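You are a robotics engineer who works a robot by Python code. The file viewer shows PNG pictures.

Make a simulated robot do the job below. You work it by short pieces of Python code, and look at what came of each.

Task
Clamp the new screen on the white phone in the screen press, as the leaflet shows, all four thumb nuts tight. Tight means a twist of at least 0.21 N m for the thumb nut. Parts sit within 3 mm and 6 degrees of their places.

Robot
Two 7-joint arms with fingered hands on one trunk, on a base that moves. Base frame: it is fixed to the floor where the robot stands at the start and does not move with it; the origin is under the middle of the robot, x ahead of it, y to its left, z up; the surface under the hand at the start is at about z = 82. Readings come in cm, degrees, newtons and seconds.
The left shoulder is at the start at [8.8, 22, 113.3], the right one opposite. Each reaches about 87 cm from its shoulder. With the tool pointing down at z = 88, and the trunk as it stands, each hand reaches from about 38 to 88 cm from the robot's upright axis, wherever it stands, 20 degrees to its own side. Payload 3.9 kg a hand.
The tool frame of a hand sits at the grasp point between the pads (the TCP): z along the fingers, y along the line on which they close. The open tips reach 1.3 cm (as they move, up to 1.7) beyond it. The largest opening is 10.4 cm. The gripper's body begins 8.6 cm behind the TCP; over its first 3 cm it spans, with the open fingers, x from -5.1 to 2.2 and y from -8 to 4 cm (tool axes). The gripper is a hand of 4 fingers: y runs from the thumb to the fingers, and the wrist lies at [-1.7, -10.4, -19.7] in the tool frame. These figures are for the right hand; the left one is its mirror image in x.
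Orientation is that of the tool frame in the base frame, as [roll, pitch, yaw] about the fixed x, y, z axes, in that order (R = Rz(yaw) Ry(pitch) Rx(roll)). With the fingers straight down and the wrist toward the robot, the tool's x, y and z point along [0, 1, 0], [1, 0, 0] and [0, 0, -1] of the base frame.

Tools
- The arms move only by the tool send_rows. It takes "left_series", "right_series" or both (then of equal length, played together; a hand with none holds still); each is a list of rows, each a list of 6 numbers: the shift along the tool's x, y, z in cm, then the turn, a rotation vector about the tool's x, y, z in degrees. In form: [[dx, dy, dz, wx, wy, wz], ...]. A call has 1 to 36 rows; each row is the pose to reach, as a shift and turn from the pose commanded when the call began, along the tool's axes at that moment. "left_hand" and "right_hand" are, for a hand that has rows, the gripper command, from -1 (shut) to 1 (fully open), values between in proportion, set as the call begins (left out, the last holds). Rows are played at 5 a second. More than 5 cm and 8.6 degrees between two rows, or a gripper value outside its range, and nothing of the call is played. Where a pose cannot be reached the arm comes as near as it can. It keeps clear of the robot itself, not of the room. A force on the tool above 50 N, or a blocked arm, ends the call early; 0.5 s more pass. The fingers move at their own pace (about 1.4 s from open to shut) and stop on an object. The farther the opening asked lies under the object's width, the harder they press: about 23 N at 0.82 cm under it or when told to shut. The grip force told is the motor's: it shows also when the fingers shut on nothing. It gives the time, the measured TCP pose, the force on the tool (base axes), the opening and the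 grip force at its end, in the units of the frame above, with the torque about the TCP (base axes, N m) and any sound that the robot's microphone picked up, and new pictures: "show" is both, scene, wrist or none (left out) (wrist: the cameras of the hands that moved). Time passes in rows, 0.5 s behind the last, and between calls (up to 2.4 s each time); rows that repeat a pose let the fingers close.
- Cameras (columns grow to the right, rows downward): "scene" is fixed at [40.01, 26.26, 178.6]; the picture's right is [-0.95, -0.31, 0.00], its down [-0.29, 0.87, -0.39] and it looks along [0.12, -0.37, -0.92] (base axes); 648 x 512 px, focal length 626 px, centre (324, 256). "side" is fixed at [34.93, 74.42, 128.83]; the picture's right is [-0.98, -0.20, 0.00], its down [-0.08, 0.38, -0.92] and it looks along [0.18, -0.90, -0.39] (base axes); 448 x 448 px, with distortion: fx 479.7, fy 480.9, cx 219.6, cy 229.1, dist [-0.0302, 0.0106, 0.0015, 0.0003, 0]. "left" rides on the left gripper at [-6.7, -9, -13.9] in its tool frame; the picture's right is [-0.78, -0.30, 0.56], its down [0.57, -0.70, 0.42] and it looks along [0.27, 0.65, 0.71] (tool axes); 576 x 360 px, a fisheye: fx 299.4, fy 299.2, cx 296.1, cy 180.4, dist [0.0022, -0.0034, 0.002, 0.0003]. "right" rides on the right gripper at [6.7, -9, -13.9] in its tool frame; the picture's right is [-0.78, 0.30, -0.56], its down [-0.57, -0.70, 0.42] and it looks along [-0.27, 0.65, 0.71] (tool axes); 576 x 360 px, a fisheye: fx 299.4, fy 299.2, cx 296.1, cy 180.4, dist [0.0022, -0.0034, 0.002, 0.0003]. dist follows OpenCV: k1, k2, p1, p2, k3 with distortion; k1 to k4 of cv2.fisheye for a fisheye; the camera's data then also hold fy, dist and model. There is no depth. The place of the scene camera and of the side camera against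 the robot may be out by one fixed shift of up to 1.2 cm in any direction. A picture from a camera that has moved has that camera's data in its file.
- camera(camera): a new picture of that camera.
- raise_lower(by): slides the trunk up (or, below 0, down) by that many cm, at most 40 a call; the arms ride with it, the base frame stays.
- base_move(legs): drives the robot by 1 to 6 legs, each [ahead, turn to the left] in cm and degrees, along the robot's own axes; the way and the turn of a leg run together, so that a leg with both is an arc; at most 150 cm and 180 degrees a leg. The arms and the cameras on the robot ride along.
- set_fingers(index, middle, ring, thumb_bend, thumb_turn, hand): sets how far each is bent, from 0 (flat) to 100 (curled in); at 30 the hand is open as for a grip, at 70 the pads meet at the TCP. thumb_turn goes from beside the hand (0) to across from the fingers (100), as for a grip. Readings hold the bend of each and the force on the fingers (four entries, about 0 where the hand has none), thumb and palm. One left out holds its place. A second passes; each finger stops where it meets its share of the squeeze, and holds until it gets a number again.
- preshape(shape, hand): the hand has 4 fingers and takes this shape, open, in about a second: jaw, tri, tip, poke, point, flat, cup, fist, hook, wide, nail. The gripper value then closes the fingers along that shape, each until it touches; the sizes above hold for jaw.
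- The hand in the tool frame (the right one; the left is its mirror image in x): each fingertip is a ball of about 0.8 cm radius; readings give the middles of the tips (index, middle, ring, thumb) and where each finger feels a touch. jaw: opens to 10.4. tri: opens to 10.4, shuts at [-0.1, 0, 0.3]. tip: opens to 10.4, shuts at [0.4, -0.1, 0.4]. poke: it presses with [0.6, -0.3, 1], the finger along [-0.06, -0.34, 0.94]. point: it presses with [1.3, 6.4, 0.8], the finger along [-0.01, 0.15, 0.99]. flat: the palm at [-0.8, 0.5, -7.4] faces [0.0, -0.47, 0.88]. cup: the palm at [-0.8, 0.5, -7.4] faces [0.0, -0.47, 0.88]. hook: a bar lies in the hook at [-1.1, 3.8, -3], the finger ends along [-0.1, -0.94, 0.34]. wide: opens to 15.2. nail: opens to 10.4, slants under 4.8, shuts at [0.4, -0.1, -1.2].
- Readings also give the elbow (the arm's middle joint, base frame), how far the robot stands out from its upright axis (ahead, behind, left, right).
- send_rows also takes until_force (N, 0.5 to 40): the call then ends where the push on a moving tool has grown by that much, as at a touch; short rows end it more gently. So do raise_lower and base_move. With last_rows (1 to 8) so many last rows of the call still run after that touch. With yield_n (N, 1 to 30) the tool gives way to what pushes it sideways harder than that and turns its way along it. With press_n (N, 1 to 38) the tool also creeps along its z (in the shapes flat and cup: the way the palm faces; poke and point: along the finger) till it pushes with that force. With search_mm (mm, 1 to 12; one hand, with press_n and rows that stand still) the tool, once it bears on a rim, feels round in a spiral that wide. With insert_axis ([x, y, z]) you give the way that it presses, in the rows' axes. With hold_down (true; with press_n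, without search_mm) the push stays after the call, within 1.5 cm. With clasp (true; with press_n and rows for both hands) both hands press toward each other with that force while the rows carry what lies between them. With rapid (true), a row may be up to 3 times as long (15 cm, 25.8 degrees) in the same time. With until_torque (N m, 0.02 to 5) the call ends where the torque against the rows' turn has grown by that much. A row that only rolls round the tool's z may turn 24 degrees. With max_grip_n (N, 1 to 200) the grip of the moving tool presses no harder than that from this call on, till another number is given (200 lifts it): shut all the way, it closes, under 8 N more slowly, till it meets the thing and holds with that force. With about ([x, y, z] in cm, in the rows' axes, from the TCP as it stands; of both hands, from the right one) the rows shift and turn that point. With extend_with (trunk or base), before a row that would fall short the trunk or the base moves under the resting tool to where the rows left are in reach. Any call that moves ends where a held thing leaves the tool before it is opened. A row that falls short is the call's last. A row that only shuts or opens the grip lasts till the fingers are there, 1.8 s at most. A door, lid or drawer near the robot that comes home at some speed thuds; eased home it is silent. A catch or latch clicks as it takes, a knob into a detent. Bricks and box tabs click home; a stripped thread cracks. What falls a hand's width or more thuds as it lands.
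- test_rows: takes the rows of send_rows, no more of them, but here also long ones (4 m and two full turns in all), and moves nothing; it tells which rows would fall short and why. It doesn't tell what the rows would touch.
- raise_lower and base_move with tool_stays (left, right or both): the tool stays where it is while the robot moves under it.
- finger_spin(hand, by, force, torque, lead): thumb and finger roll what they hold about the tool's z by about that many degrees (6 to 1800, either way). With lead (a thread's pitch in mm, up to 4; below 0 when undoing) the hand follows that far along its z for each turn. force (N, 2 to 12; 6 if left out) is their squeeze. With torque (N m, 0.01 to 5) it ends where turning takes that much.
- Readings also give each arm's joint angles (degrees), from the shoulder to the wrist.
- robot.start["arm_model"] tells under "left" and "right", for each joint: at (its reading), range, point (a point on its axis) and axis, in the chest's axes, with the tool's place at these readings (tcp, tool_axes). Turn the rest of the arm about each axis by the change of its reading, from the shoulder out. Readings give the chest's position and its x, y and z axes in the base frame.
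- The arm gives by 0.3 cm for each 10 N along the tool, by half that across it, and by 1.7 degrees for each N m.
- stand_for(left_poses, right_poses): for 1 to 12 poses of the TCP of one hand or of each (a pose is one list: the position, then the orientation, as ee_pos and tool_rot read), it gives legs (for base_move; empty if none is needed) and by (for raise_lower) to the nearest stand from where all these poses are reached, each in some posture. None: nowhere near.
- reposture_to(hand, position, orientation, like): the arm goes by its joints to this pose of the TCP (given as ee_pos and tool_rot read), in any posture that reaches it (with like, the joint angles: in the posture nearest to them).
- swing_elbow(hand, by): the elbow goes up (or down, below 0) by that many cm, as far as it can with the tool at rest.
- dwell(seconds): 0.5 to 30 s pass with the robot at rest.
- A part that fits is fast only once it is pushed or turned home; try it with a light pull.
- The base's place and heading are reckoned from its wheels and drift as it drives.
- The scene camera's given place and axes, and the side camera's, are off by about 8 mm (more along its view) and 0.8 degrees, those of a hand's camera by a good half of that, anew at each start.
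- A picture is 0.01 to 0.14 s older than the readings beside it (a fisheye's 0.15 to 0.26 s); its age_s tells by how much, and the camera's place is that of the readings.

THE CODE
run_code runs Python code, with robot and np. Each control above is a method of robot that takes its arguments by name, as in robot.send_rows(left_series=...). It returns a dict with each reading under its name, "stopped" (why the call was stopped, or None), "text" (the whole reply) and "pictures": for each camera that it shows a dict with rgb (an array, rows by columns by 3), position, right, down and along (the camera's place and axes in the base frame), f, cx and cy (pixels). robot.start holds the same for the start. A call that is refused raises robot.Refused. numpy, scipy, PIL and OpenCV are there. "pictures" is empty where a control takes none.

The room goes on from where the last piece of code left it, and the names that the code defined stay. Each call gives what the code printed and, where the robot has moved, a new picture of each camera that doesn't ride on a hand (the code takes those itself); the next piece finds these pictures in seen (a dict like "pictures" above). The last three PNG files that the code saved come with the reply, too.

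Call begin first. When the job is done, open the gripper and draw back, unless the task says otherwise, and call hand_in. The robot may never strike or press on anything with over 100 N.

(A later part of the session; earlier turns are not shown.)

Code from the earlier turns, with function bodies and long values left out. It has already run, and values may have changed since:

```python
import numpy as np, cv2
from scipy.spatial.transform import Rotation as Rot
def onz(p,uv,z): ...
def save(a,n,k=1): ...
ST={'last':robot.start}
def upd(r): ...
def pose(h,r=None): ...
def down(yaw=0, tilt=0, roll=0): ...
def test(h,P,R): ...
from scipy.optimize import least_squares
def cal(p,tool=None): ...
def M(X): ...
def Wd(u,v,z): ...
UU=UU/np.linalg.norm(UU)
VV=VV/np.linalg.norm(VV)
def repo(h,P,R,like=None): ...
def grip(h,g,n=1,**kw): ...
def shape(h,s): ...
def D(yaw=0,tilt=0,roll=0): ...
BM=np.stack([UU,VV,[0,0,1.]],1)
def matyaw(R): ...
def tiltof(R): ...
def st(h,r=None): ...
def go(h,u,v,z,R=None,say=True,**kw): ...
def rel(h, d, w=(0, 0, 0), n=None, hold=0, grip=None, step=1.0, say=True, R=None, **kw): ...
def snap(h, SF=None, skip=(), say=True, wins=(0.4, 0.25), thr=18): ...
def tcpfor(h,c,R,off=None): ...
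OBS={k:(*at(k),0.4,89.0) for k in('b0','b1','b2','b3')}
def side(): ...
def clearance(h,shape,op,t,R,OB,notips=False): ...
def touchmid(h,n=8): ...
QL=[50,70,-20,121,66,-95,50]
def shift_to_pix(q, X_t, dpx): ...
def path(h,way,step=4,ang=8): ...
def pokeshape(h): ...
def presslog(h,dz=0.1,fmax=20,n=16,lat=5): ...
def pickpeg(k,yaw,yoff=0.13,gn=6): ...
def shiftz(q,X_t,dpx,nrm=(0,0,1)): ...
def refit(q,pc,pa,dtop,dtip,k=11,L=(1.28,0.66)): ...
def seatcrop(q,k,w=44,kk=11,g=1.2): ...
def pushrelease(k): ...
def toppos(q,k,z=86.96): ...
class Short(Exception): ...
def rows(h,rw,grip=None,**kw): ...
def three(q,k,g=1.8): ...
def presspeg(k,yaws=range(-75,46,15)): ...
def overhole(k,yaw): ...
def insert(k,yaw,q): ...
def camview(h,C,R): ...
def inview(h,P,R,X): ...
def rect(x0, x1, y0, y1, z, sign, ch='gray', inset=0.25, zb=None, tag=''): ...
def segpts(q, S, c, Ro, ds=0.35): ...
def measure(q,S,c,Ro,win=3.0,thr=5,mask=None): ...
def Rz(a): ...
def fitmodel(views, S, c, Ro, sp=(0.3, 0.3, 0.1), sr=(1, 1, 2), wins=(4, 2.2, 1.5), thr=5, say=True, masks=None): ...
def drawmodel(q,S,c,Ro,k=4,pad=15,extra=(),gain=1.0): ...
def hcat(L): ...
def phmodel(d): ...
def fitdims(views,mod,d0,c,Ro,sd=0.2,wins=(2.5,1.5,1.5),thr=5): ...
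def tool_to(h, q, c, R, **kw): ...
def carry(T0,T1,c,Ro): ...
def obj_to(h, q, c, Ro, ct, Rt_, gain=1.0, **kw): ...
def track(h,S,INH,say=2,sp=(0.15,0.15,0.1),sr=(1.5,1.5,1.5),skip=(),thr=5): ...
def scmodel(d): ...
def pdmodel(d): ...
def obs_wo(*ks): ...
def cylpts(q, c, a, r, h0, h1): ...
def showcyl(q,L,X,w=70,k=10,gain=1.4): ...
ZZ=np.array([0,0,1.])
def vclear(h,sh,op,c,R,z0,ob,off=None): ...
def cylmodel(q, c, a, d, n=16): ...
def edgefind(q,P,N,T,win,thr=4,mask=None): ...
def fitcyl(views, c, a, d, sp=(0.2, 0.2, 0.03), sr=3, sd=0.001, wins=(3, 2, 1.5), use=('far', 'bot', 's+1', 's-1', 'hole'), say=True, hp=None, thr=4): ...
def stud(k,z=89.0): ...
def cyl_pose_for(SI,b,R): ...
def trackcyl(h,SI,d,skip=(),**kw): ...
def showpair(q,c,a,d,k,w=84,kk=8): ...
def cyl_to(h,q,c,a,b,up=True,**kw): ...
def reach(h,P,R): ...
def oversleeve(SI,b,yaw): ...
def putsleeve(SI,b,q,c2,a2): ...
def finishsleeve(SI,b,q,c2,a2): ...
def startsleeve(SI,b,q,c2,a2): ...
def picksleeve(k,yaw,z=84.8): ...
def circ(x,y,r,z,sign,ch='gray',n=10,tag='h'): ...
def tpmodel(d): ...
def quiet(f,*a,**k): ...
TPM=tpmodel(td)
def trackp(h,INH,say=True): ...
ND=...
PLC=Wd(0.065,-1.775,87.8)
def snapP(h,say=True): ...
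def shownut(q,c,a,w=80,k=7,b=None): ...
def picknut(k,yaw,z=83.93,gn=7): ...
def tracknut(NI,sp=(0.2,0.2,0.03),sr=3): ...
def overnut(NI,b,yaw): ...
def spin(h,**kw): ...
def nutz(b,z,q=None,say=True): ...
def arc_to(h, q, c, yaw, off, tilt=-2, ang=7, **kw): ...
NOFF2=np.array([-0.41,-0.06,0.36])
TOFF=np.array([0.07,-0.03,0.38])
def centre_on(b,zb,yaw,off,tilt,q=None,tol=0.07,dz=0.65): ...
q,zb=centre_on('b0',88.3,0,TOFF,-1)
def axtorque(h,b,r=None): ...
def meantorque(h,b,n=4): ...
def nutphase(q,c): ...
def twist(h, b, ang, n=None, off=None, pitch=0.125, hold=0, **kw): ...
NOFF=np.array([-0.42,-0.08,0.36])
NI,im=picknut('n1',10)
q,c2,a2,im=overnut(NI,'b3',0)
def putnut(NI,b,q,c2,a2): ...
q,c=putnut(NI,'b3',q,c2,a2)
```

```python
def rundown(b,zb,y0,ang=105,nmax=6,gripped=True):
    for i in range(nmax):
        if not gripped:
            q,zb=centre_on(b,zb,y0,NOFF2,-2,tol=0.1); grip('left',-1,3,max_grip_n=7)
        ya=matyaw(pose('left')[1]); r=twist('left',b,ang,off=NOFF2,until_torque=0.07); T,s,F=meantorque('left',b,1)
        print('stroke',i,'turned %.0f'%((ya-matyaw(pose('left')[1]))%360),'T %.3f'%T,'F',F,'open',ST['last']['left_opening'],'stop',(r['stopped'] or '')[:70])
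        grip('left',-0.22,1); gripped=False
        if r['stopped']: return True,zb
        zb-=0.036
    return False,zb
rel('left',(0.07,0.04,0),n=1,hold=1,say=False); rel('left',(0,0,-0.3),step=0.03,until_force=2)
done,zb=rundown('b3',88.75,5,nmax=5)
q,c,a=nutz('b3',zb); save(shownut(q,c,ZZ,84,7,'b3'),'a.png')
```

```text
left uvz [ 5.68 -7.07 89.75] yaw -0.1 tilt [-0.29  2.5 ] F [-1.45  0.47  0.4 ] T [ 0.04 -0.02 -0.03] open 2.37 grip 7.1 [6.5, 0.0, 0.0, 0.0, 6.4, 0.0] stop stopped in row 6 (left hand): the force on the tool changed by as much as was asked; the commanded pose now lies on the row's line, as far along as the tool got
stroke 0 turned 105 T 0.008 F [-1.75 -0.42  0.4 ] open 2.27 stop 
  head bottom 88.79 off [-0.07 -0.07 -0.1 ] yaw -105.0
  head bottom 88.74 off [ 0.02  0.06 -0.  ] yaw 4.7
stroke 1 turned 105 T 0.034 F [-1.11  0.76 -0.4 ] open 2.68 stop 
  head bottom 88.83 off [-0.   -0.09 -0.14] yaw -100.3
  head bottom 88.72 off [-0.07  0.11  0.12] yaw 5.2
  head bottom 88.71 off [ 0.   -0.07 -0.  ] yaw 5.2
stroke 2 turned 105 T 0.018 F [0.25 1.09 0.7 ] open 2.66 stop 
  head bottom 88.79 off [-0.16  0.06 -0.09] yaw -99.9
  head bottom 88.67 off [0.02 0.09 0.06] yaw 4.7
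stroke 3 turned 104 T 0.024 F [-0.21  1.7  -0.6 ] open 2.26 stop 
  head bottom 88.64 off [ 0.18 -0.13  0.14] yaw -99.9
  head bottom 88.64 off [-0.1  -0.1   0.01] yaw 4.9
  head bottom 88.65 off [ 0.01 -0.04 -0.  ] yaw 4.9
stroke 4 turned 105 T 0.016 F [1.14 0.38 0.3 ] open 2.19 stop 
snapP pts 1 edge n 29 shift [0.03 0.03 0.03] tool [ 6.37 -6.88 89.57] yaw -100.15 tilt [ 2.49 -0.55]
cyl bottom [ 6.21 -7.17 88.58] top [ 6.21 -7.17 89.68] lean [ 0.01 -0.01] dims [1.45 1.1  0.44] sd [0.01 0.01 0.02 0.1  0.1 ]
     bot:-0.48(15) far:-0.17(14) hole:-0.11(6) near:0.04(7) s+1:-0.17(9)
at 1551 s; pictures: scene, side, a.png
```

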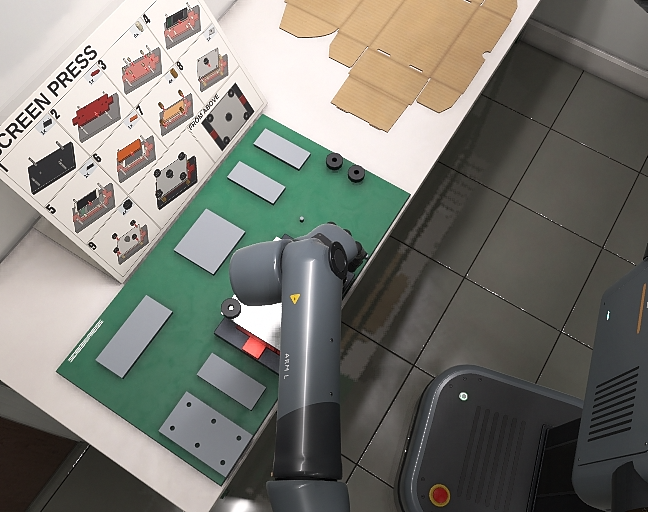

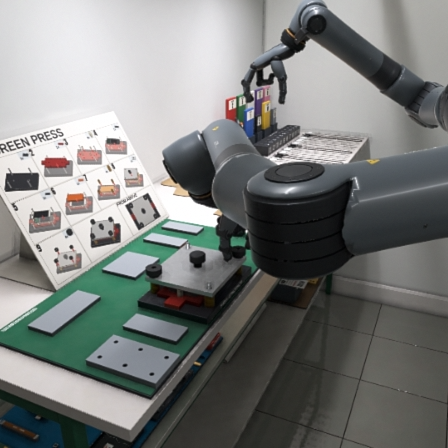

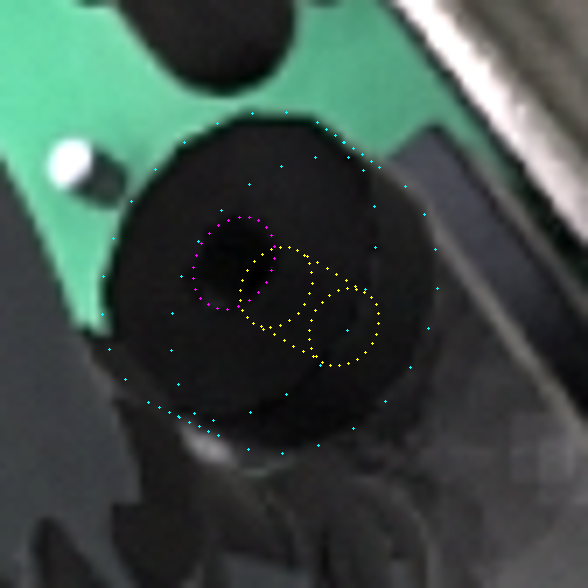

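```python
done,zb=rundown('b3',88.6,5,nmax=12,gripped=False)
q,zb=centre_on('b3',zb,5,NOFF2,-2,tol=0.1); print(done)
save(shownut(q,Wd(*stud('b3',zb)),ZZ,84,7,'b3'),'a.png')
```

```text
head bottom 88.59 off [ 0.09 -0.07 -0.03] yaw -100.2
  head bottom 88.61 off [-0.01 -0.11 -0.07] yaw 4.8
  head bottom 88.62 off [-0.04  0.04  0.04] yaw 5.3
stroke 0 turned 105 T -0.030 F [-0.02  3.08  0.5 ] open 2.37 stop 
  head bottom 88.54 off [0.1  0.   0.07] yaw -99.8
  head bottom 88.57 off [-0.02 -0.1   0.01] yaw 5.0
  head bottom 88.57 off [ 0.04 -0.02  0.01] yaw 4.9
stroke 1 turned 105 T 0.020 F [-0.17 -0.56  0.2 ] open 2.4 stop 
  head bottom 88.63 off [-0.11 -0.03 -0.11] yaw -100.0
  head bottom 88.54 off [-0.08  0.12  0.06] yaw 5.0
  head bottom 88.55 off [ 0.03 -0.02 -0.  ] yaw 4.9
stroke 2 turned 105 T 0.030 F [ 0.17 -0.27  0.5 ] open 1.99 stop 
  head bottom 88.52 off [ 0.05 -0.03  0.02] yaw -99.8
  head bottom 88.51 off [-0.03 -0.1   0.03] yaw 4.9
  head bottom 88.51 off [ 0.03 -0.   -0.07] yaw 4.9
stroke 3 turned 104 T 0.046 F [-0.97  3.16  0.  ] open 2.37 stop 
  head bottom 88.47 off [ 0.12 -0.04 -0.04] yaw -99.9
  head bottom 88.46 off [ 0.03 -0.15 -0.  ] yaw 4.8
  head bottom 88.46 off [-0.03 -0.03 -0.  ] yaw 4.8
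stroke 4 turned 105 T -0.006 F [-0.77  1.05  0.4 ] open 2.29 stop 
  head bottom 88.43 off [ 0.11 -0.01 -0.02] yaw -100.1
  head bottom 88.44 off [ 0.07 -0.04  0.05] yaw 4.8
stroke 5 turned 105 T -0.010 F [ 0.05 -0.19  0.3 ] open 2.82 stop 
  head bottom 88.38 off [ 0.05 -0.03  0.03] yaw -99.9
  head bottom 88.41 off [ 0.01 -0.13  0.03] yaw 5.1
  head bottom 88.40 off [-0.01 -0.04  0.  ] yaw 5.1
stroke 6 turned 105 T 0.038 F [0.3 0.9 0.9] open 2.53 stop 
  head bottom 88.43 off [-0.12  0.01 -0.16] yaw -100.3
  head bottom 88.37 off [-0.11  0.12  0.09] yaw 5.2
  head bottom 88.38 off [ 0.04 -0.03 -0.01] yaw 5.2
stroke 7 turned 105 T 0.030 F [0.25 1.09 0.2 ] open 2.14 stop 
  head bottom 88.39 off [-0.11 -0.04  0.04] yaw -100.0
  head bottom 88.31 off [-0.05  0.08 -0.05] yaw 4.8
stroke 8 turned 105 T 0.059 F [0.64 0.77 1.5 ] open 2.17 stop 
  head bottom 88.44 off [-0.05  0.01 -0.21] yaw -100.0
  head bottom 88.30 off [-0.02  0.12  0.24] yaw 5.0
  head bottom 88.32 off [0.01 0.01 0.01] yaw 5.0
stroke 9 turned 66 T 0.032 F [ 1.89  0.25 -0.9 ] open 2.18 stop stopped in row 10 (left hand): the torque grew by the amount asked; th
  head bottom 88.33 off [ 0.02  0.04 -0.07] yaw -60.9
  head bottom 88.30 off [ 0.01  0.01 -0.02] yaw 5.1
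True
at 1684 s; pictures: scene, side, a.png
```

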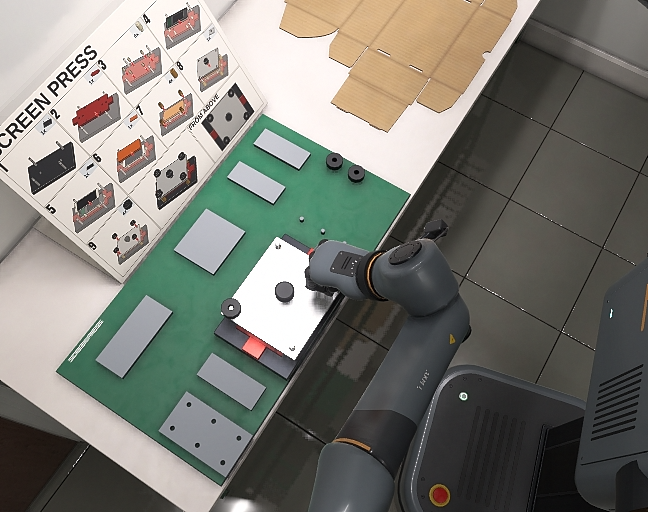

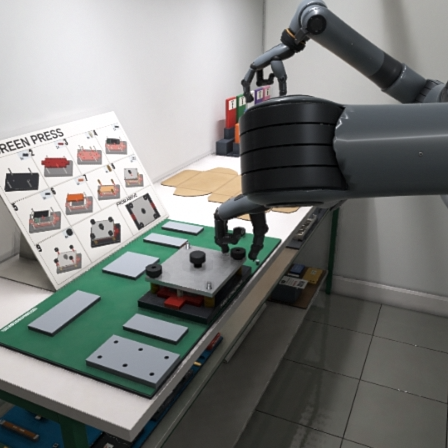

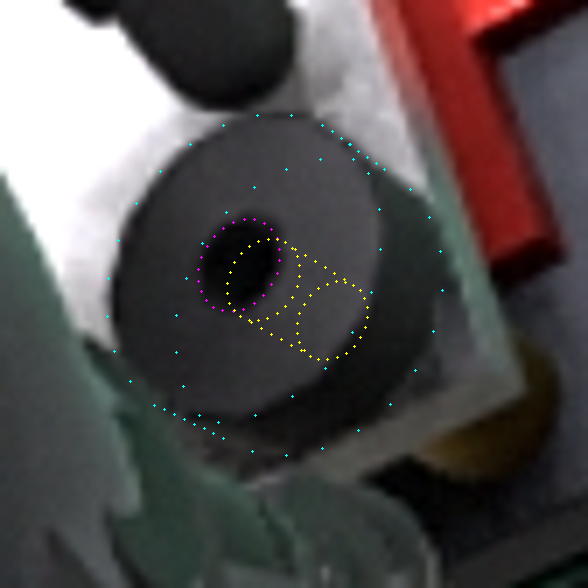

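```python
OBS['nut_b3']=(OBS['b3'][0],OBS['b3'][1],1.47,89.4)
rel('left',(0,0,5),step=0.8,until_force=4)
L=ST['last']; print(L['left_joint angles'],L['left_elbow'],L['chest position'],L['right_ee_pos'])
for y in(-90,-75,-60):
    R=D(y,-2); print(y,test('left',tcpfor('left',(26.29,1.01,84),R,NOFF),R)[:200].replace('\n',' | '))
```

```text
left uvz [ 5.74 -7.16 94.34] yaw 5.0 tilt [-0.19  2.19] F [ 0.26 -0.24 -0.7 ] T [-0.   -0.03 -0.01] open 3.84 grip 0.1 [0.1, 0.0, 0.0, 0.1, 0.0, 0.0] stop None
[90.8, 42.5, -91.6, 127.0, 46.1, -78.2, 104.5] [36.56, 30.55, 120.96] [0.07, 0.05, 115.56] [48.04, -52.12, 110.9]
-90 every row is in reach | left fingertips at the last pose, as now bent (base frame): [[49.7, -31.4, 83.9], [52.4, -28.7, 88.9], [54.4, -28.8, 89.6], [51.9, -26.2, 83.9]]
-75 every row is in reach | left fingertips at the last pose, as now bent (base frame): [[50.4, -31.6, 83.9], [52.4, -28.3, 88.9], [54.2, -27.9, 89.6], [51.2, -26.0, 83.9]]
-60 every row is in reach | left fingertips at the last pose, as now bent (base frame): [[51.2, -31.6, 83.9], [52.2, -27.9, 88.9], [53.9, -27.1, 89.7], [50.4, -26.0, 83.9]]
at 1686 s; pictures: scene, side
```

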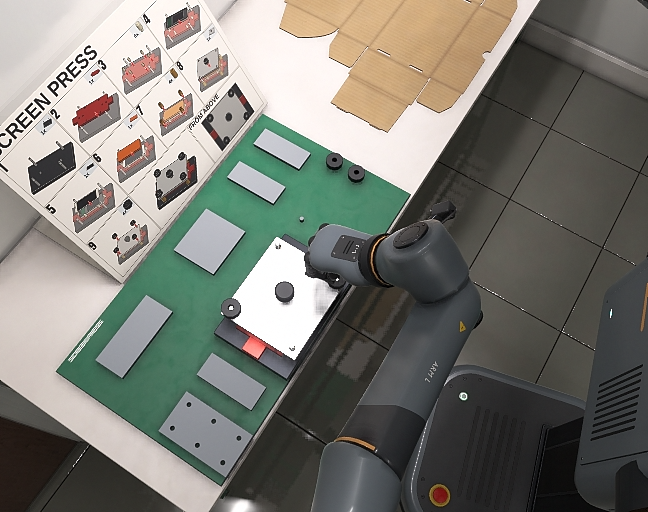

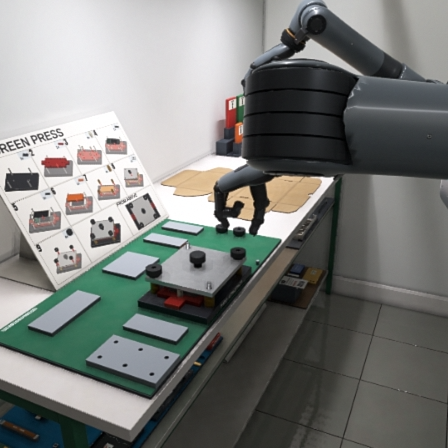

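```python
def snapP(h,say=True):
    q=snap(h,say=False); t,R=q['T']; n=0
    if M(t)[0]<12:
        try:
            c,Ro=fitmodel([q],TPM[:4],PLC,BM.copy(),sp=(0.08,0.08,0.05),sr=(0.12,0.12,0.15),wins=(3,1.5),thr=10,say=False); n=int(np.sum(np.abs(ST['fit'][1][0])<0.5))
        except Exception as e: n=0
    if n>25:
        dR=BM@Ro.T; T=(PLC+dR@(t-c),dR@R); u=q['used']; q=cal(q,T); q['used']=u
    if say: print('snapP pts',len(q['used']),'edge n',n,'shift',M(q['T'][0])-M(t),'tool',M(q['T'][0]),'yaw %.2f'%matyaw(q['T'][1]),'tilt',tiltof(q['T'][1]))
    return q
NI,im=picknut('n3',-75); save(im,'a.png')
q,c2,a2,im=overnut(NI,'b2',-10); save(im,'b.png')
```

```text
clear (1.73, 'n2', [1.1, 2.1, -2.3])
snapP pts 0 edge n 0 shift [0. 0. 0.] tool [26.11  1.49 86.42] yaw -75.02 tilt [1.93 0.9 ]
cyl bottom [26.16  1.03 83.3 ] top [26.16  1.03 84.4 ] lean [ 0. -0.] dims [1.45 1.1  0.44] sd [0.01 0.01 0.01 0.05 0.05]
     bot:-0.24(12) far:-0.15(15) hole:0.03(8) near:-0.31(7) s+1:0.38(8)
snapP pts 0 edge n 0 shift [0. 0. 0.] tool [26.14  1.44 84.28] yaw -74.95 tilt [2.14 0.47]
cyl bottom [26.11  1.04 83.3 ] top [26.11  1.04 84.4 ] lean [-0.  0.] dims [1.45 1.1  0.44] sd [0.01 0.01 0.01 0.05 0.05]
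     bot:0.21(11) far:0.35(13) hole:0.05(7) near:-0.03(7) s+1:-0.15(8)
off [ 0.04 -0.07 -0.01]
left uvz [26.11  1.49 84.26] yaw -74.9 tilt [2.15 0.48] F [0.13 0.   0.28] T [-0.02  0.01 -0.02] open 2.21 grip 6.9 [6.7, 0.0, 0.0, 0.0, 6.8, 0.0] stop None
[[-0.83, 1.62, 0.39], [1.12, -0.48, -5.59], [3.04, -0.58, -6.3], [0.03, -2.22, 0.26]]
snapP pts 0 edge n 0 shift [0. 0. 0.] tool [26.19  1.46 84.26] yaw -74.95 tilt [2.14 0.48]
cyl bottom [26.06  1.04 83.3 ] top [26.06  1.04 84.4 ] lean [ 0.   -0.03] dims [1.45 1.1  0.44] sd [0.02 0.02 0.02 0.73 0.79]
     bot:-0.17(8) far:-0.06(10) hole:-0.05(8) near:0.16(5) s+1:0.12(8)
(array([-0.37, -0.27,  0.95]), array([-0.  ,  0.04, -1.  ]))
snapP pts 0 edge n 0 shift [0. 0. 0.] tool [26.12  1.39 85.82] yaw -74.94 tilt [2.1 0.5]
cyl bottom [25.99  0.97 84.86] top [26.    0.98 85.96] lean [0.21 0.35] dims [1.45 1.1  0.44] sd [0.02 0.02 0.03 0.88 1.07]
     bot:-0.24(11) far:-0.06(12) hole:-0.05(8) near:0.28(4) s+1:-0.01(9)
   in hand [-0.37 -0.26  0.95] [0.23 2.45]
snapP pts 4 edge n 101 shift [0.06 0.05 0.02] tool [-6.42 -6.99 93.63] yaw -9.95 tilt [0.31 1.71]
cyl bottom [-6.12 -7.29 92.67] top [-6.11 -7.28 93.77] lean [0.36 0.34] dims [1.45 1.1  0.44] sd [0.01 0.02 0.03 0.87 1.01]
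     bot:-0.16(13) far:-0.11(13) hole:0.16(8) near:0.10(5) s+1:0.05(9)
   in hand [-0.35 -0.28  0.95] [-0.31  2.13]
left uvz [-6.74 -6.75 90.76] yaw -9.9 tilt [0.11 1.81] F [-0.29  0.34 -0.1 ] T [-0.01 -0.   -0.02] open 2.21 grip 7.0 [6.9, 0.1, 0.1, 0.0, 6.8, 0.0] stop None
snapP pts 4 edge n 95 shift [0.07 0.05 0.01] tool [-6.57 -6.8  90.84] yaw -9.98 tilt [0.28 1.69]
cyl bottom [-6.26 -7.11 89.88] top [-6.26 -7.1  90.98] lean [0.29 0.62] dims [1.45 1.1  0.44] sd [0.01 0.03 0.03 0.92 1.13]
     bot:-0.11(12) far:-0.22(12) hole:0.45(6) near:-0.06(5) s+1:0.06(9)
   in hand [-0.35 -0.28  0.95] [-0.16  2.37]
stud [-6.22 -7.15 89.  ]
at 1706 s; pictures: scene, side, a.png, b.png
```

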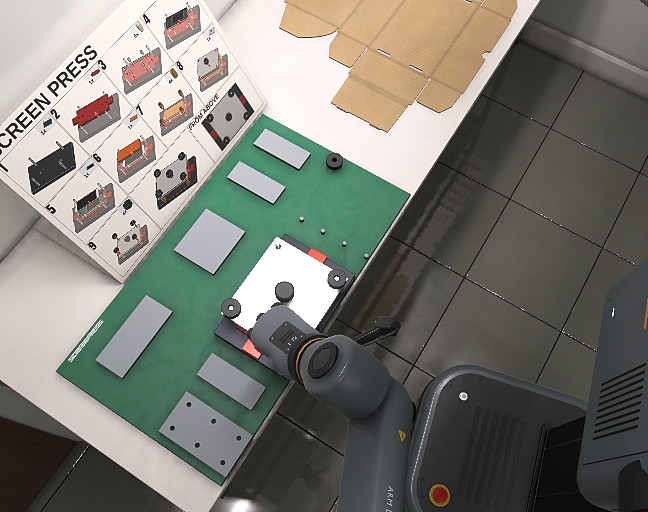

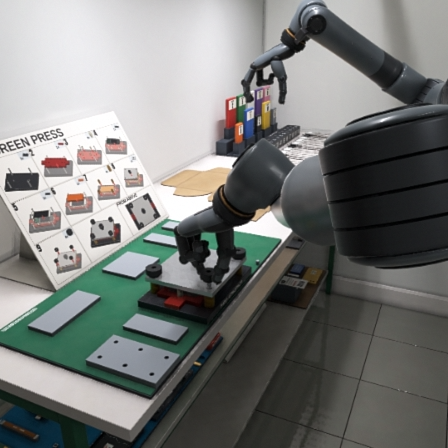

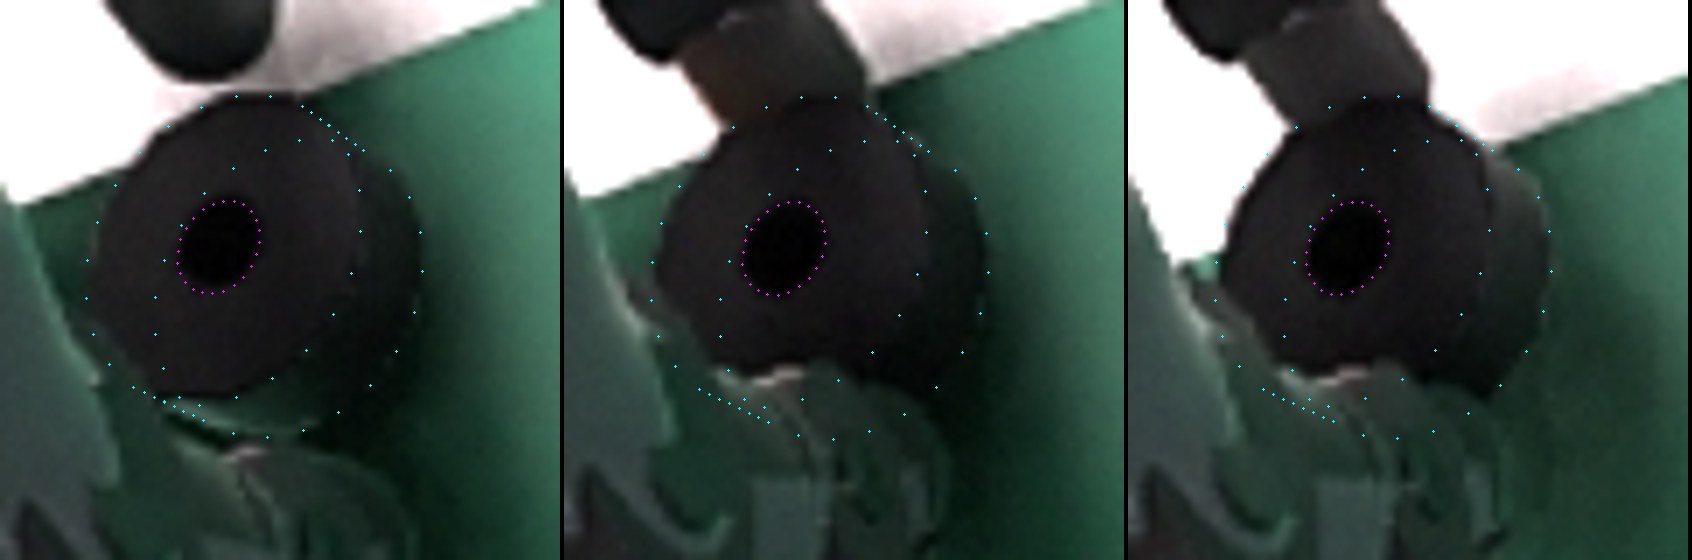

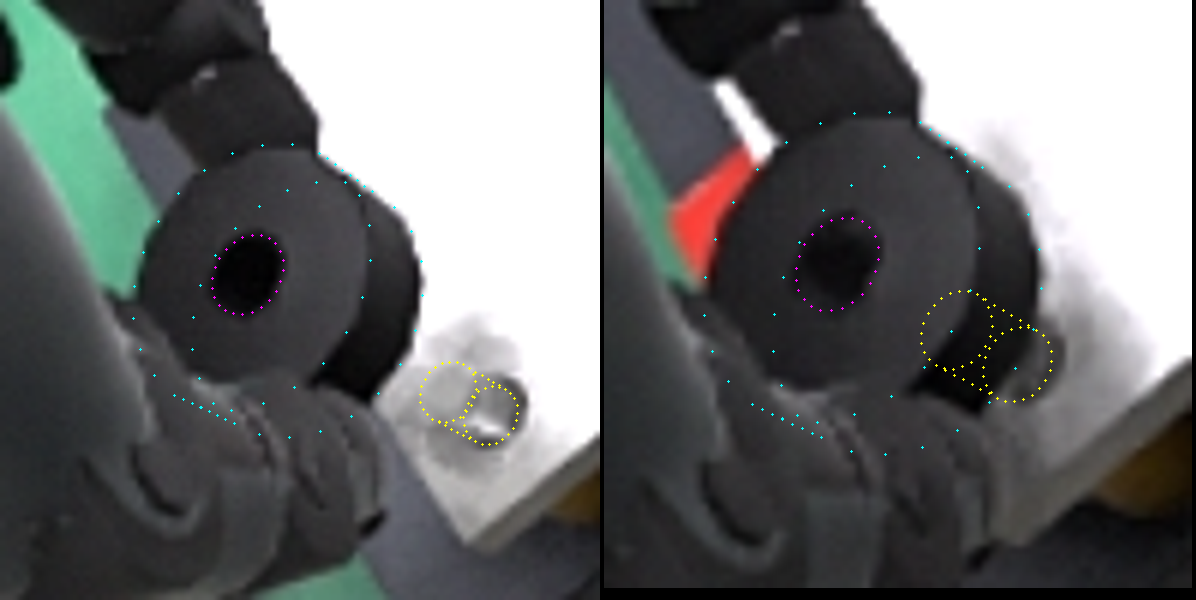

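```python
q,c=putnut(NI,'b2',q,c2,a2); save(shownut(q,c,ZZ,84,7,'b2'),'a.png')
print([l for l in ST['last']['text'].split('\n') if 'joints allow' in l],ST['last']['left_joint angles'])
print(robot.test_rows(left_series=[[0,0,0,0,0,a] for a in range(7,106,7)])['text'][:100])
```

```text
left uvz [-6.54 -6.69 89.65] yaw -10.0 tilt [0.2  1.69] F [-0.08 -0.53  1.7 ] T [ 0.05  0.02 -0.03] open 2.19 grip 7.3 [7.2, 0.0, 0.0, 0.0, 7.4, 0.1] stop stopped in row 35 (left hand): the force on the tool changed by as much as was asked; the commanded pose now lies on the row's line, as far along as the tool got
snapP pts 4 edge n 100 shift [0.05 0.04 0.03] tool [-6.47 -6.83 89.69] yaw -10.00 tilt [0.29 1.76]
cyl bottom [-6.18 -7.1  88.74] top [-6.16 -7.09 89.84] lean [0.97 0.58] dims [1.45 1.1  0.44] sd [0.01 0.03 0.04 0.87 1.02]
     bot:-0.03(12) far:-0.13(12) hole:0.19(8) near:0.06(6) s+1:0.10(9)
   in hand [-0.33 -0.25  0.95] [-0.83  2.52]
left uvz [-6.54 -6.69 89.64] yaw -10.0 tilt [0.21 1.79] F [-0.07  0.08  0.91] T [ 0.   -0.02 -0.01] open 2.19 grip 6.4 [7.2, 0.0, 0.0, 0.0, 7.3, 0.1] stop None
cyl bottom [-6.2  -7.14 88.77] top [-6.2  -7.14 89.87] lean [0. 0.] dims [1.45 1.1  0.44] sd [0.01 0.01 0.02 0.1  0.1 ]
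     bot:0.05(13) far:-0.17(13) hole:-0.13(7) near:0.03(6) s+1:0.74(9)
[] [74.7, 66.3, -92.4, 130.7, 34.5, -54.1, 78.7]
every row is in reach
left fingertips at the last pose, as now bent (base frame): [[49.3, 4.2, 89.2]
at 1714 s; pictures: scene, side, a.png
```

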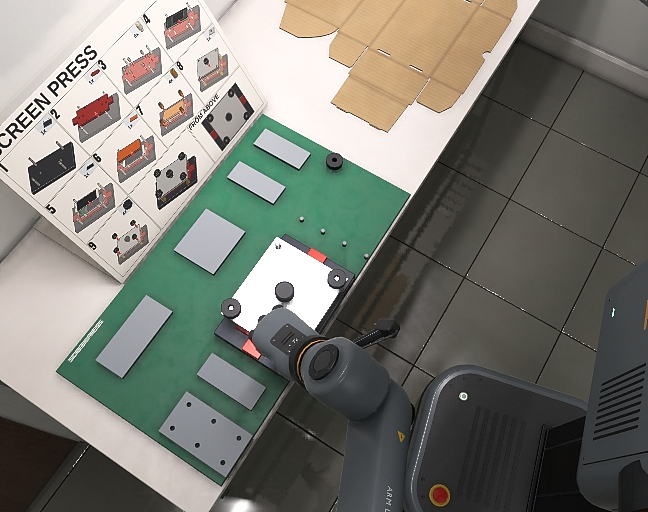

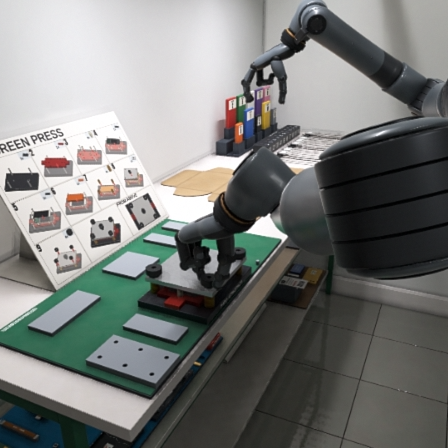

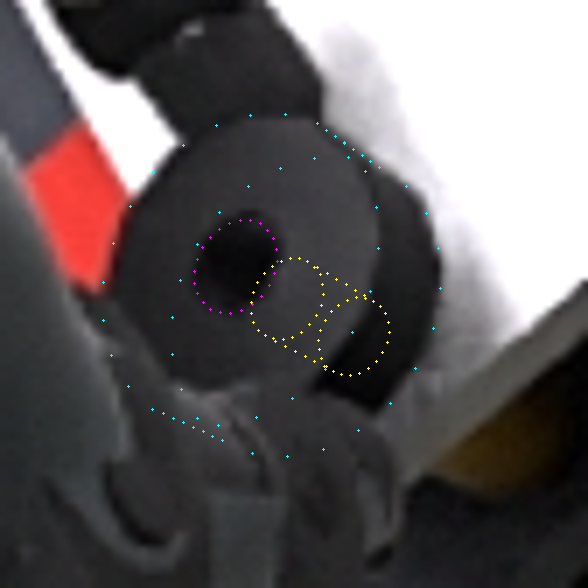

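```python
r=twist('left','b2',100,off=np.array([-0.35,-0.26,0.36]),until_torque=0.07); st('left'); grip('left',-0.22,1)
if not r['stopped']:
    done,zb=rundown('b2',88.73,-10,nmax=16,gripped=False)
    q,zb=centre_on('b2',zb,-10,NOFF2,-2,tol=0.1); print(done)
    save(shownut(q,Wd(*stud('b2',zb)),ZZ,84,7,'b2'),'a.png')
```

```text
left uvz [-5.93 -6.92 89.64] yaw -110.1 tilt [ 1.66 -0.71] F [0.72 2.54 0.4 ] T [0.03 0.02 0.01] open 2.15 grip 7.2 [6.4, 0.1, 0.0, 0.1, 7.7, 0.0] stop None
  head bottom 88.80 off [ 0.11 -0.26 -0.25] yaw -110.0
  head bottom 88.76 off [-0.05 -0.03  0.1 ] yaw -10.0
stroke 0 turned 105 T 0.006 F [2.91 0.29 0.4 ] open 2.29 stop 
  head bottom 88.77 off [ 0.03 -0.05  0.  ] yaw -114.7
  head bottom 88.74 off [-0.05 -0.09  0.12] yaw -10.4
  head bottom 88.72 off [-0.01 -0.01 -0.06] yaw -10.0
stroke 1 turned 105 T 0.030 F [ 2.35  0.05 -0.5 ] open 2.31 stop 
  head bottom 88.74 off [ 0.09 -0.03 -0.07] yaw -114.8
  head bottom 88.70 off [-0.03 -0.15  0.03] yaw -10.0
  head bottom 88.70 off [0.01 0.08 0.02] yaw -9.9
stroke 2 turned 105 T 0.047 F [-3.04  2.35  0.  ] open 2.8 stop 
  head bottom 88.71 off [ 0.16 -0.09 -0.08] yaw -115.0
  head bottom 88.66 off [-0.03 -0.17  0.08] yaw -9.9
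  head bottom 88.67 off [-0.03  0.05 -0.02] yaw -9.9
stroke 3 turned 105 T 0.039 F [ 0.14 -0.58  0.4 ] open 2.61 stop 
  head bottom 88.67 off [ 0.08 -0.04 -0.08] yaw -114.9
  head bottom 88.64 off [ 0.03 -0.03  0.08] yaw -10.4
stroke 4 turned 105 T 0.007 F [0.75 0.29 0.8 ] open 2.33 stop 
  head bottom 88.64 off [ 0.06 -0.03  0.  ] yaw -115.3
  head bottom 88.60 off [-0.04 -0.16  0.05] yaw -10.1
  head bottom 88.60 off [0.02 0.06 0.01] yaw -10.1
stroke 5 turned 104 T 0.069 F [ 0.37  0.19 -0.3 ] open 2.35 stop 
  head bottom 88.64 off [ 0.15 -0.1  -0.04] yaw -114.7
  head bottom 88.59 off [-0.06 -0.07  0.07] yaw -10.1
stroke 6 turned 105 T 0.036 F [3.16 1.38 0.3 ] open 2.54 stop 
  head bottom 88.56 off [-0.03  0.06 -0.02] yaw -115.2
  head bottom 88.55 off [-0.05 -0.11  0.08] yaw -10.0
  head bottom 88.55 off [ 0.07  0.   -0.02] yaw -10.0
stroke 7 turned 105 T 0.057 F [ 0.6  -0.37  0.5 ] open 2.48 stop 
  head bottom 88.54 off [ 0.08 -0.08 -0.13] yaw -115.0
  head bottom 88.51 off [-0.03 -0.04  0.14] yaw -10.0
  head bottom 88.50 off [-0.04 -0.05 -0.09] yaw -10.1
stroke 8 turned 105 T 0.030 F [0.44 0.72 0.3 ] open 2.31 stop 
  head bottom 88.53 off [ 0.03  0.   -0.12] yaw -114.8
  head bottom 88.50 off [ 0.04 -0.08  0.03] yaw -10.2
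stroke 9 turned 105 T 0.052 F [ 1.96 -0.04  0.1 ] open 2.39 stop 
  head bottom 88.46 off [ 0.   -0.07  0.02] yaw -115.0
  head bottom 88.45 off [-0.04 -0.07  0.05] yaw -10.2
stroke 10 turned 105 T 0.007 F [ 3.37 -0.32  0.1 ] open 2.34 stop 
  head bottom 88.42 off [-0.01  0.04 -0.04] yaw -115.2
  head bottom 88.42 off [ 0.   -0.07  0.08] yaw -9.7
stroke 11 turned 105 T 0.045 F [ 0.87 -0.61 -0.1 ] open 2.55 stop 
  head bottom 88.42 off [-0.03 -0.    0.03] yaw -114.9
  head bottom 88.38 off [-0.02  0.    0.08] yaw -10.1
stroke 12 turned 105 T 0.022 F [ 2.38  0.78 -0.1 ] open 2.16 stop 
  head bottom 88.36 off [ 0.05  0.01 -0.03] yaw -114.9
  head bottom 88.36 off [-0.07 -0.08  0.1 ] yaw -10.1
stroke 13 turned 105 T 0.046 F [ 0.6  -0.37  0.  ] open 2.7 stop 
  head bottom 88.37 off [-0.08 -0.02 -0.02] yaw -115.2
  head bottom 88.33 off [-0.   -0.03  0.07] yaw -9.8
stroke 14 turned 105 T 0.110 F [0.1  0.02 0.8 ] open 2.47 stop stopped in row 15 (left hand): the torque grew by the amount asked; th
  head bottom 88.32 off [ 0.04 -0.03  0.03] yaw -114.6
  head bottom 88.31 off [ 0.01 -0.08  0.11] yaw -10.3
True
at 1909 s; pictures: scene, side, a.png
```

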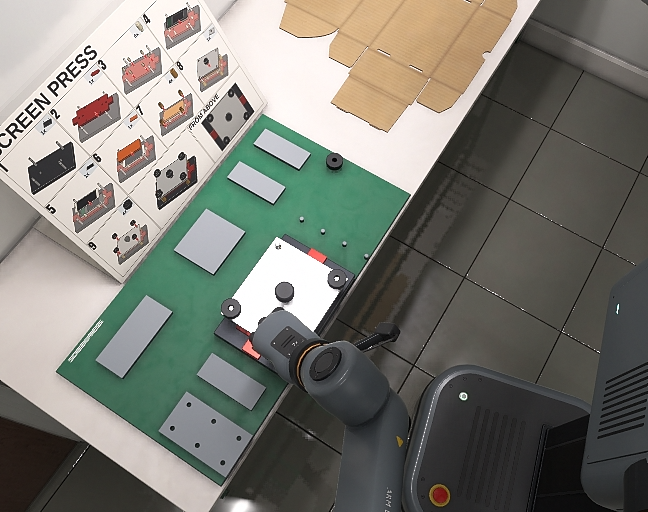

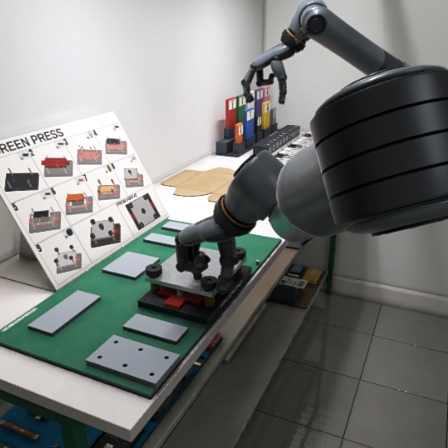

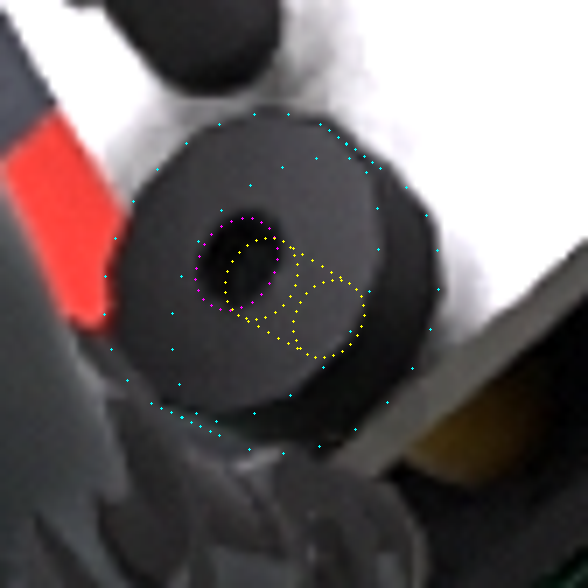

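```python
OBS['nut_b2']=(OBS['b2'][0],OBS['b2'][1],1.47,89.4)
rel('left',(0,0,5),step=0.8,until_force=4); rel('left',(-4,6,9),step=3)
repo('left',[58,16,106],down(-20),QL)
go('left',0,0,98,D(-45))
NI,im=picknut('n2',-75); save(im,'a.png')
q,c2,a2,im=overnut(NI,'b1',5); save(im,'b.png')
```

```text
left uvz [-6.82 -6.95 94.42] yaw -10.0 tilt [0.66 2.02] F [-0.51 -0.02  0.3 ] T [-0.04  0.01  0.02] open 3.89 grip 0.0 [0.0, 0.0, 0.0, 0.0, 0.0, 0.0] stop None
left uvz [-10.57  -1.12 103.22] yaw -9.9 tilt [0.74 1.9 ] F [-0.59 -1.38  0.4 ] T [0.02 0.   0.01] open 3.89 grip 0.1 [0.1, 0.1, 0.0, 0.0, 0.0, 0.0] stop None
left pos [ 58.07  16.05 105.94] rot [-179.8   -0.1   70. ] F [0.2 0.2 0.8] T [ 0.   -0.01  0.02] open 3.89 grip 0.1 ff [0.0, 0.0, 0.0, 0.0, 0.0, 0.1] stop None
[47.0, 60.5, -30.0, 121.0, 60.8, -83.2, 37.8] [26.57, 43.89, 111.15]
left uvz [ 0.23 -0.05 98.05] yaw -45.0 tilt [0.07 0.49] F [1.6  0.18 0.4 ] T [ 0.03 -0.   -0.01] open 3.89 grip 0.0 [0.0, 0.0, 0.0, 0.0, 0.1, 0.0] stop None
clear (3.21, 'screen', [3.2, 1.2, -3.2])
Traceback (most recent call last):
  File "code181", line 5, in <module>
    NI,im=picknut('n2',-75); save(im,'a.png')
          ~~~~~~~^^^^^^^^^^
  File "code164", line 22, in picknut
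    P=tcpfor('left',(c[0],c[1],86),R,NOFF); reach('left',P,R); goto('left',P,R,step=2,quiet=True)
                                            ~~~~~^^^^^^^^^^^^
  File "code146", line 5, in reach
    if 'every row' not in t: raise Short(t[:400])
                             ^^^^^^^^^^^^^^^^^^^^
Short: left hand would fall short: row 2 (row 2: the arm would meet the robot's body; short by 0.5 cm and 0.0 degrees; the last pose is in reach with the trunk moved by -5.0 cm; with extend_with the robot looks for a place from which the rows are in reach)
left fingertips at the last pose, as now bent (base frame): [[54.7, -32.6, 86.1], [56.6, -29.4, 91.0], [58.5, -28.9, 91.8], [55.5, -27.0, 86.0]]
at 1919 s; pictures: scene, side
```

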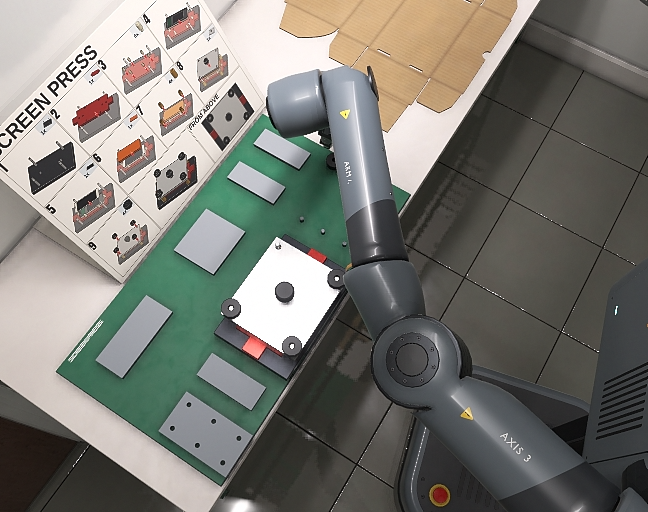

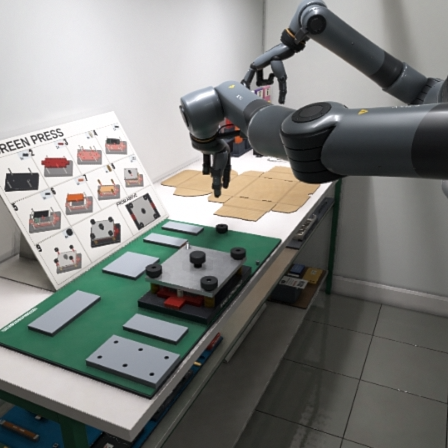

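```python
L=ST['last']; print(L['left_joint angles'],L['left_elbow'],L['chest position'])
for y in(-60,-45,-30,-15,0):
    R=D(y,-2); print(y,test('left',tcpfor('left',(26.33,5.52,83.8),R,NOFF),R)[:150].replace('\n',' | '),clearance('left','tip',4,tcpfor('left',(26.33,5.52,83.9),R,NOFF),R,obs_wo('n2','table')))
```

```text
[84.5, -8.1, -56.9, 43.5, 85.5, -59.4, -29.1] [34.05, 7.86, 113.61] [0.01, -0.0, 116.98]
-60 every row is in reach | left fingertips at the last pose, as now bent (base frame): [[55.4, -32.7, 83.9], [56.4, -29.0, 88.8], [58.1, -28.1, 89.6], [54. (2.9, 'screen', [3.2, 2.2, -3.0])
-45 every row is in reach | left fingertips at the last pose, as now bent (base frame): [[56.1, -32.5, 83.9], [56.2, -28.7, 88.8], [57.6, -27.4, 89.6], [54. (2.67, 'screen', [3.2, 2.7, -2.9])
-30 every row is in reach | left fingertips at the last pose, as now bent (base frame): [[56.8, -32.1, 83.9], [55.9, -28.5, 88.8], [56.9, -26.8, 89.6], [53. (2.34, 'screen', [1.1, 3.1, -2.1])
-15 every row is in reach | left fingertips at the last pose, as now bent (base frame): [[57.3, -31.6, 83.9], [55.5, -28.3, 88.8], [56.0, -26.4, 89.6], [52. (2.17, 'screen', [1.1, 3.1, -2.1])
0 every row is in reach | left fingertips at the last pose, as now bent (base frame): [[57.7, -31.0, 83.9], [55.1, -28.3, 88.8], [55.1, -26.3, 89.6], [52. (1.48, 'screen', [-1.0, 3.0, -0.1])
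at 1919 s; pictures: scene, side
```

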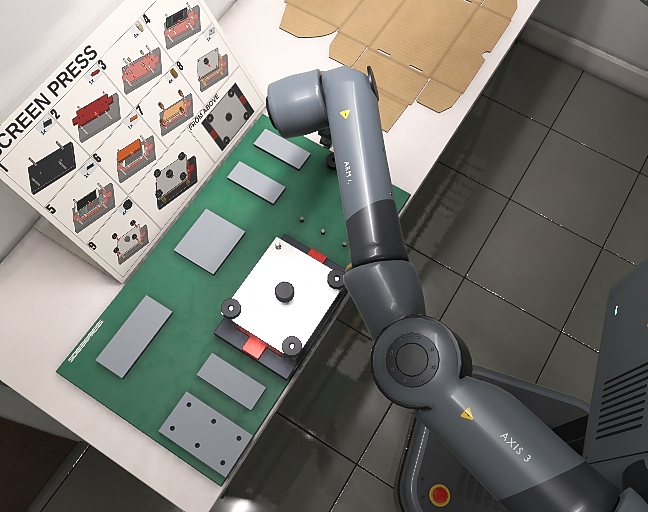

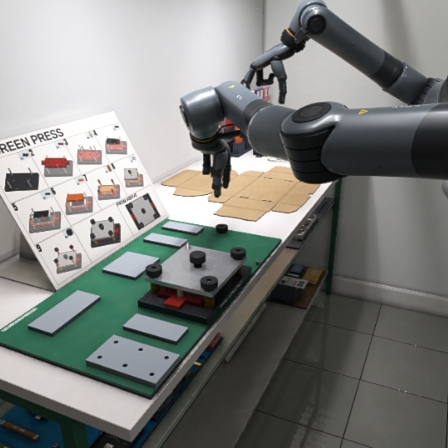

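```python
NI,im=picknut('n2',-30); save(im,'a.png')
q,c2,a2,im=overnut(NI,'b1',5); save(im,'b.png')
```

```text
clear (2.37, 'screen', [1.1, 3.1, -2.1])
snapP pts 0 edge n 0 shift [0. 0. 0.] tool [25.96  5.75 86.41] yaw -30.03 tilt [1.19 1.59]
cyl bottom [26.18  5.48 83.3 ] top [26.18  5.48 84.4 ] lean [ 0. -0.] dims [1.45 1.1  0.44] sd [0.01 0.01 0.01 0.05 0.05]
     bot:-0.21(15) far:-0.11(16) hole:0.15(8) near:-0.07(6) s+1:-0.19(9)
snapP pts 0 edge n 0 shift [0. 0. 0.] tool [25.77  5.8  84.29] yaw -30.12 tilt [0.82 2.  ]
cyl bottom [26.13  5.47 83.3 ] top [26.13  5.47 84.4 ] lean [0. 0.] dims [1.45 1.1  0.44] sd [0.01 0.01 0.01 0.05 0.05]
     bot:-0.06(16) far:-0.27(16) hole:-0.01(8) near:-0.01(7) s+1:-0.09(9)
off [-0.06 -0.04 -0.01]
snapP pts 0 edge n 0 shift [0. 0. 0.] tool [25.87  5.79 84.3 ] yaw -30.08 tilt [1.13 1.57]
cyl bottom [26.15  5.56 83.3 ] top [26.15  5.56 84.4 ] lean [0. 0.] dims [1.45 1.1  0.44] sd [0.01 0.01 0.01 0.05 0.05]
     bot:-0.04(13) far:-0.13(15) hole:-0.14(8) near:-0.02(7) s+1:-0.24(9)
off [0.06 0.02 0.01]
snapP pts 0 edge n 0 shift [0. 0. 0.] tool [25.84  5.79 84.28] yaw -30.14 tilt [0.8  2.01]
cyl bottom [26.12  5.53 83.3 ] top [26.12  5.53 84.4 ] lean [0. 0.] dims [1.45 1.1  0.44] sd [0.01 0.01 0.01 0.05 0.05]
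     bot:-0.23(14) far:-0.45(15) hole:-0.05(8) near:0.11(8) s+1:-0.20(9)
off [ 0.04 -0.01 -0.01]
left uvz [25.83  5.84 84.22] yaw -30.1 tilt [0.79 1.97] F [0.12 0.17 0.09] T [0.03 0.03 0.02] open 2.45 grip 7.1 [6.6, 0.1, 0.0, 0.0, 6.4, 0.0] stop None
[[-0.78, 1.68, 0.36], [1.08, -0.29, -5.75], [2.96, -0.51, -6.32], [0.08, -2.12, 0.27]]
snapP pts 0 edge n 0 shift [0. 0. 0.] tool [25.84  5.79 84.27] yaw -30.14 tilt [0.8  2.01]
cyl bottom [25.99  5.51 83.3 ] top [26.01  5.51 84.4 ] lean [0.67 0.09] dims [1.45 1.1  0.44] sd [0.01 0.02 0.02 0.65 0.82]
     bot:-0.10(13) far:-0.21(13) hole:0.14(8) near:-0.21(6) s+1:-0.06(8)
(array([-0.29, -0.2 ,  0.97]), array([-0.  ,  0.04, -1.  ]))
snapP pts 0 edge n 0 shift [0. 0. 0.] tool [25.82  5.86 85.73] yaw -30.11 tilt [0.78 2.  ]
cyl bottom [25.96  5.62 84.76] top [26.04  5.6  85.85] lean [ 4.17 -0.62] dims [1.45 1.1  0.44] sd [0.01 0.03 0.03 1.05 1.04]
     bot:-0.31(15) far:-0.37(12) hole:0.18(8) near:-0.01(7) s+1:0.06(9)
   in hand [-0.25 -0.18  0.97] [-3.6   3.67]
snapP pts 4 edge n 40 shift [0.02 0.02 0.01] tool [ 6.01  3.62 93.61] yaw 5.07 tilt [-0.26  1.76]
cyl bottom [ 6.35  3.5  92.64] top [ 6.38  3.51 93.74] lean [1.58 0.62] dims [1.45 1.1  0.44] sd [0.02 0.02 0.03 1.   0.99]
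     bot:0.12(15) far:-0.00(13) hole:0.07(8) near:-0.38(6) s+1:0.20(9)
   in hand [-0.33 -0.18  0.96] [-1.53  2.26]
left uvz [ 5.73  3.74 90.91] yaw 5.1 tilt [-0.26  1.78] F [ 0.   0.  -0.2] T [0.02 0.   0.02] open 2.45 grip 7.0 [6.4, 0.0, 0.1, 0.0, 6.4, 0.0] stop None
snapP pts 3 edge n 37 shift [0.03 0.   0.02] tool [ 5.85  3.81 90.89] yaw 5.16 tilt [-0.31  1.8 ]
cyl bottom [ 6.21  3.71 89.92] top [ 6.24  3.73 91.02] lean [1.62 1.05] dims [1.45 1.1  0.44] sd [0.02 0.02 0.03 1.02 0.93]
     bot:0.06(14) far:-0.09(10) hole:0.28(8) near:-0.31(8) s+1:0.15(9)
   in hand [-0.35 -0.16  0.96] [-1.56  2.72]
stud [ 6.21  3.65 89.  ]
at 1939 s; pictures: scene, side, a.png, b.png
```

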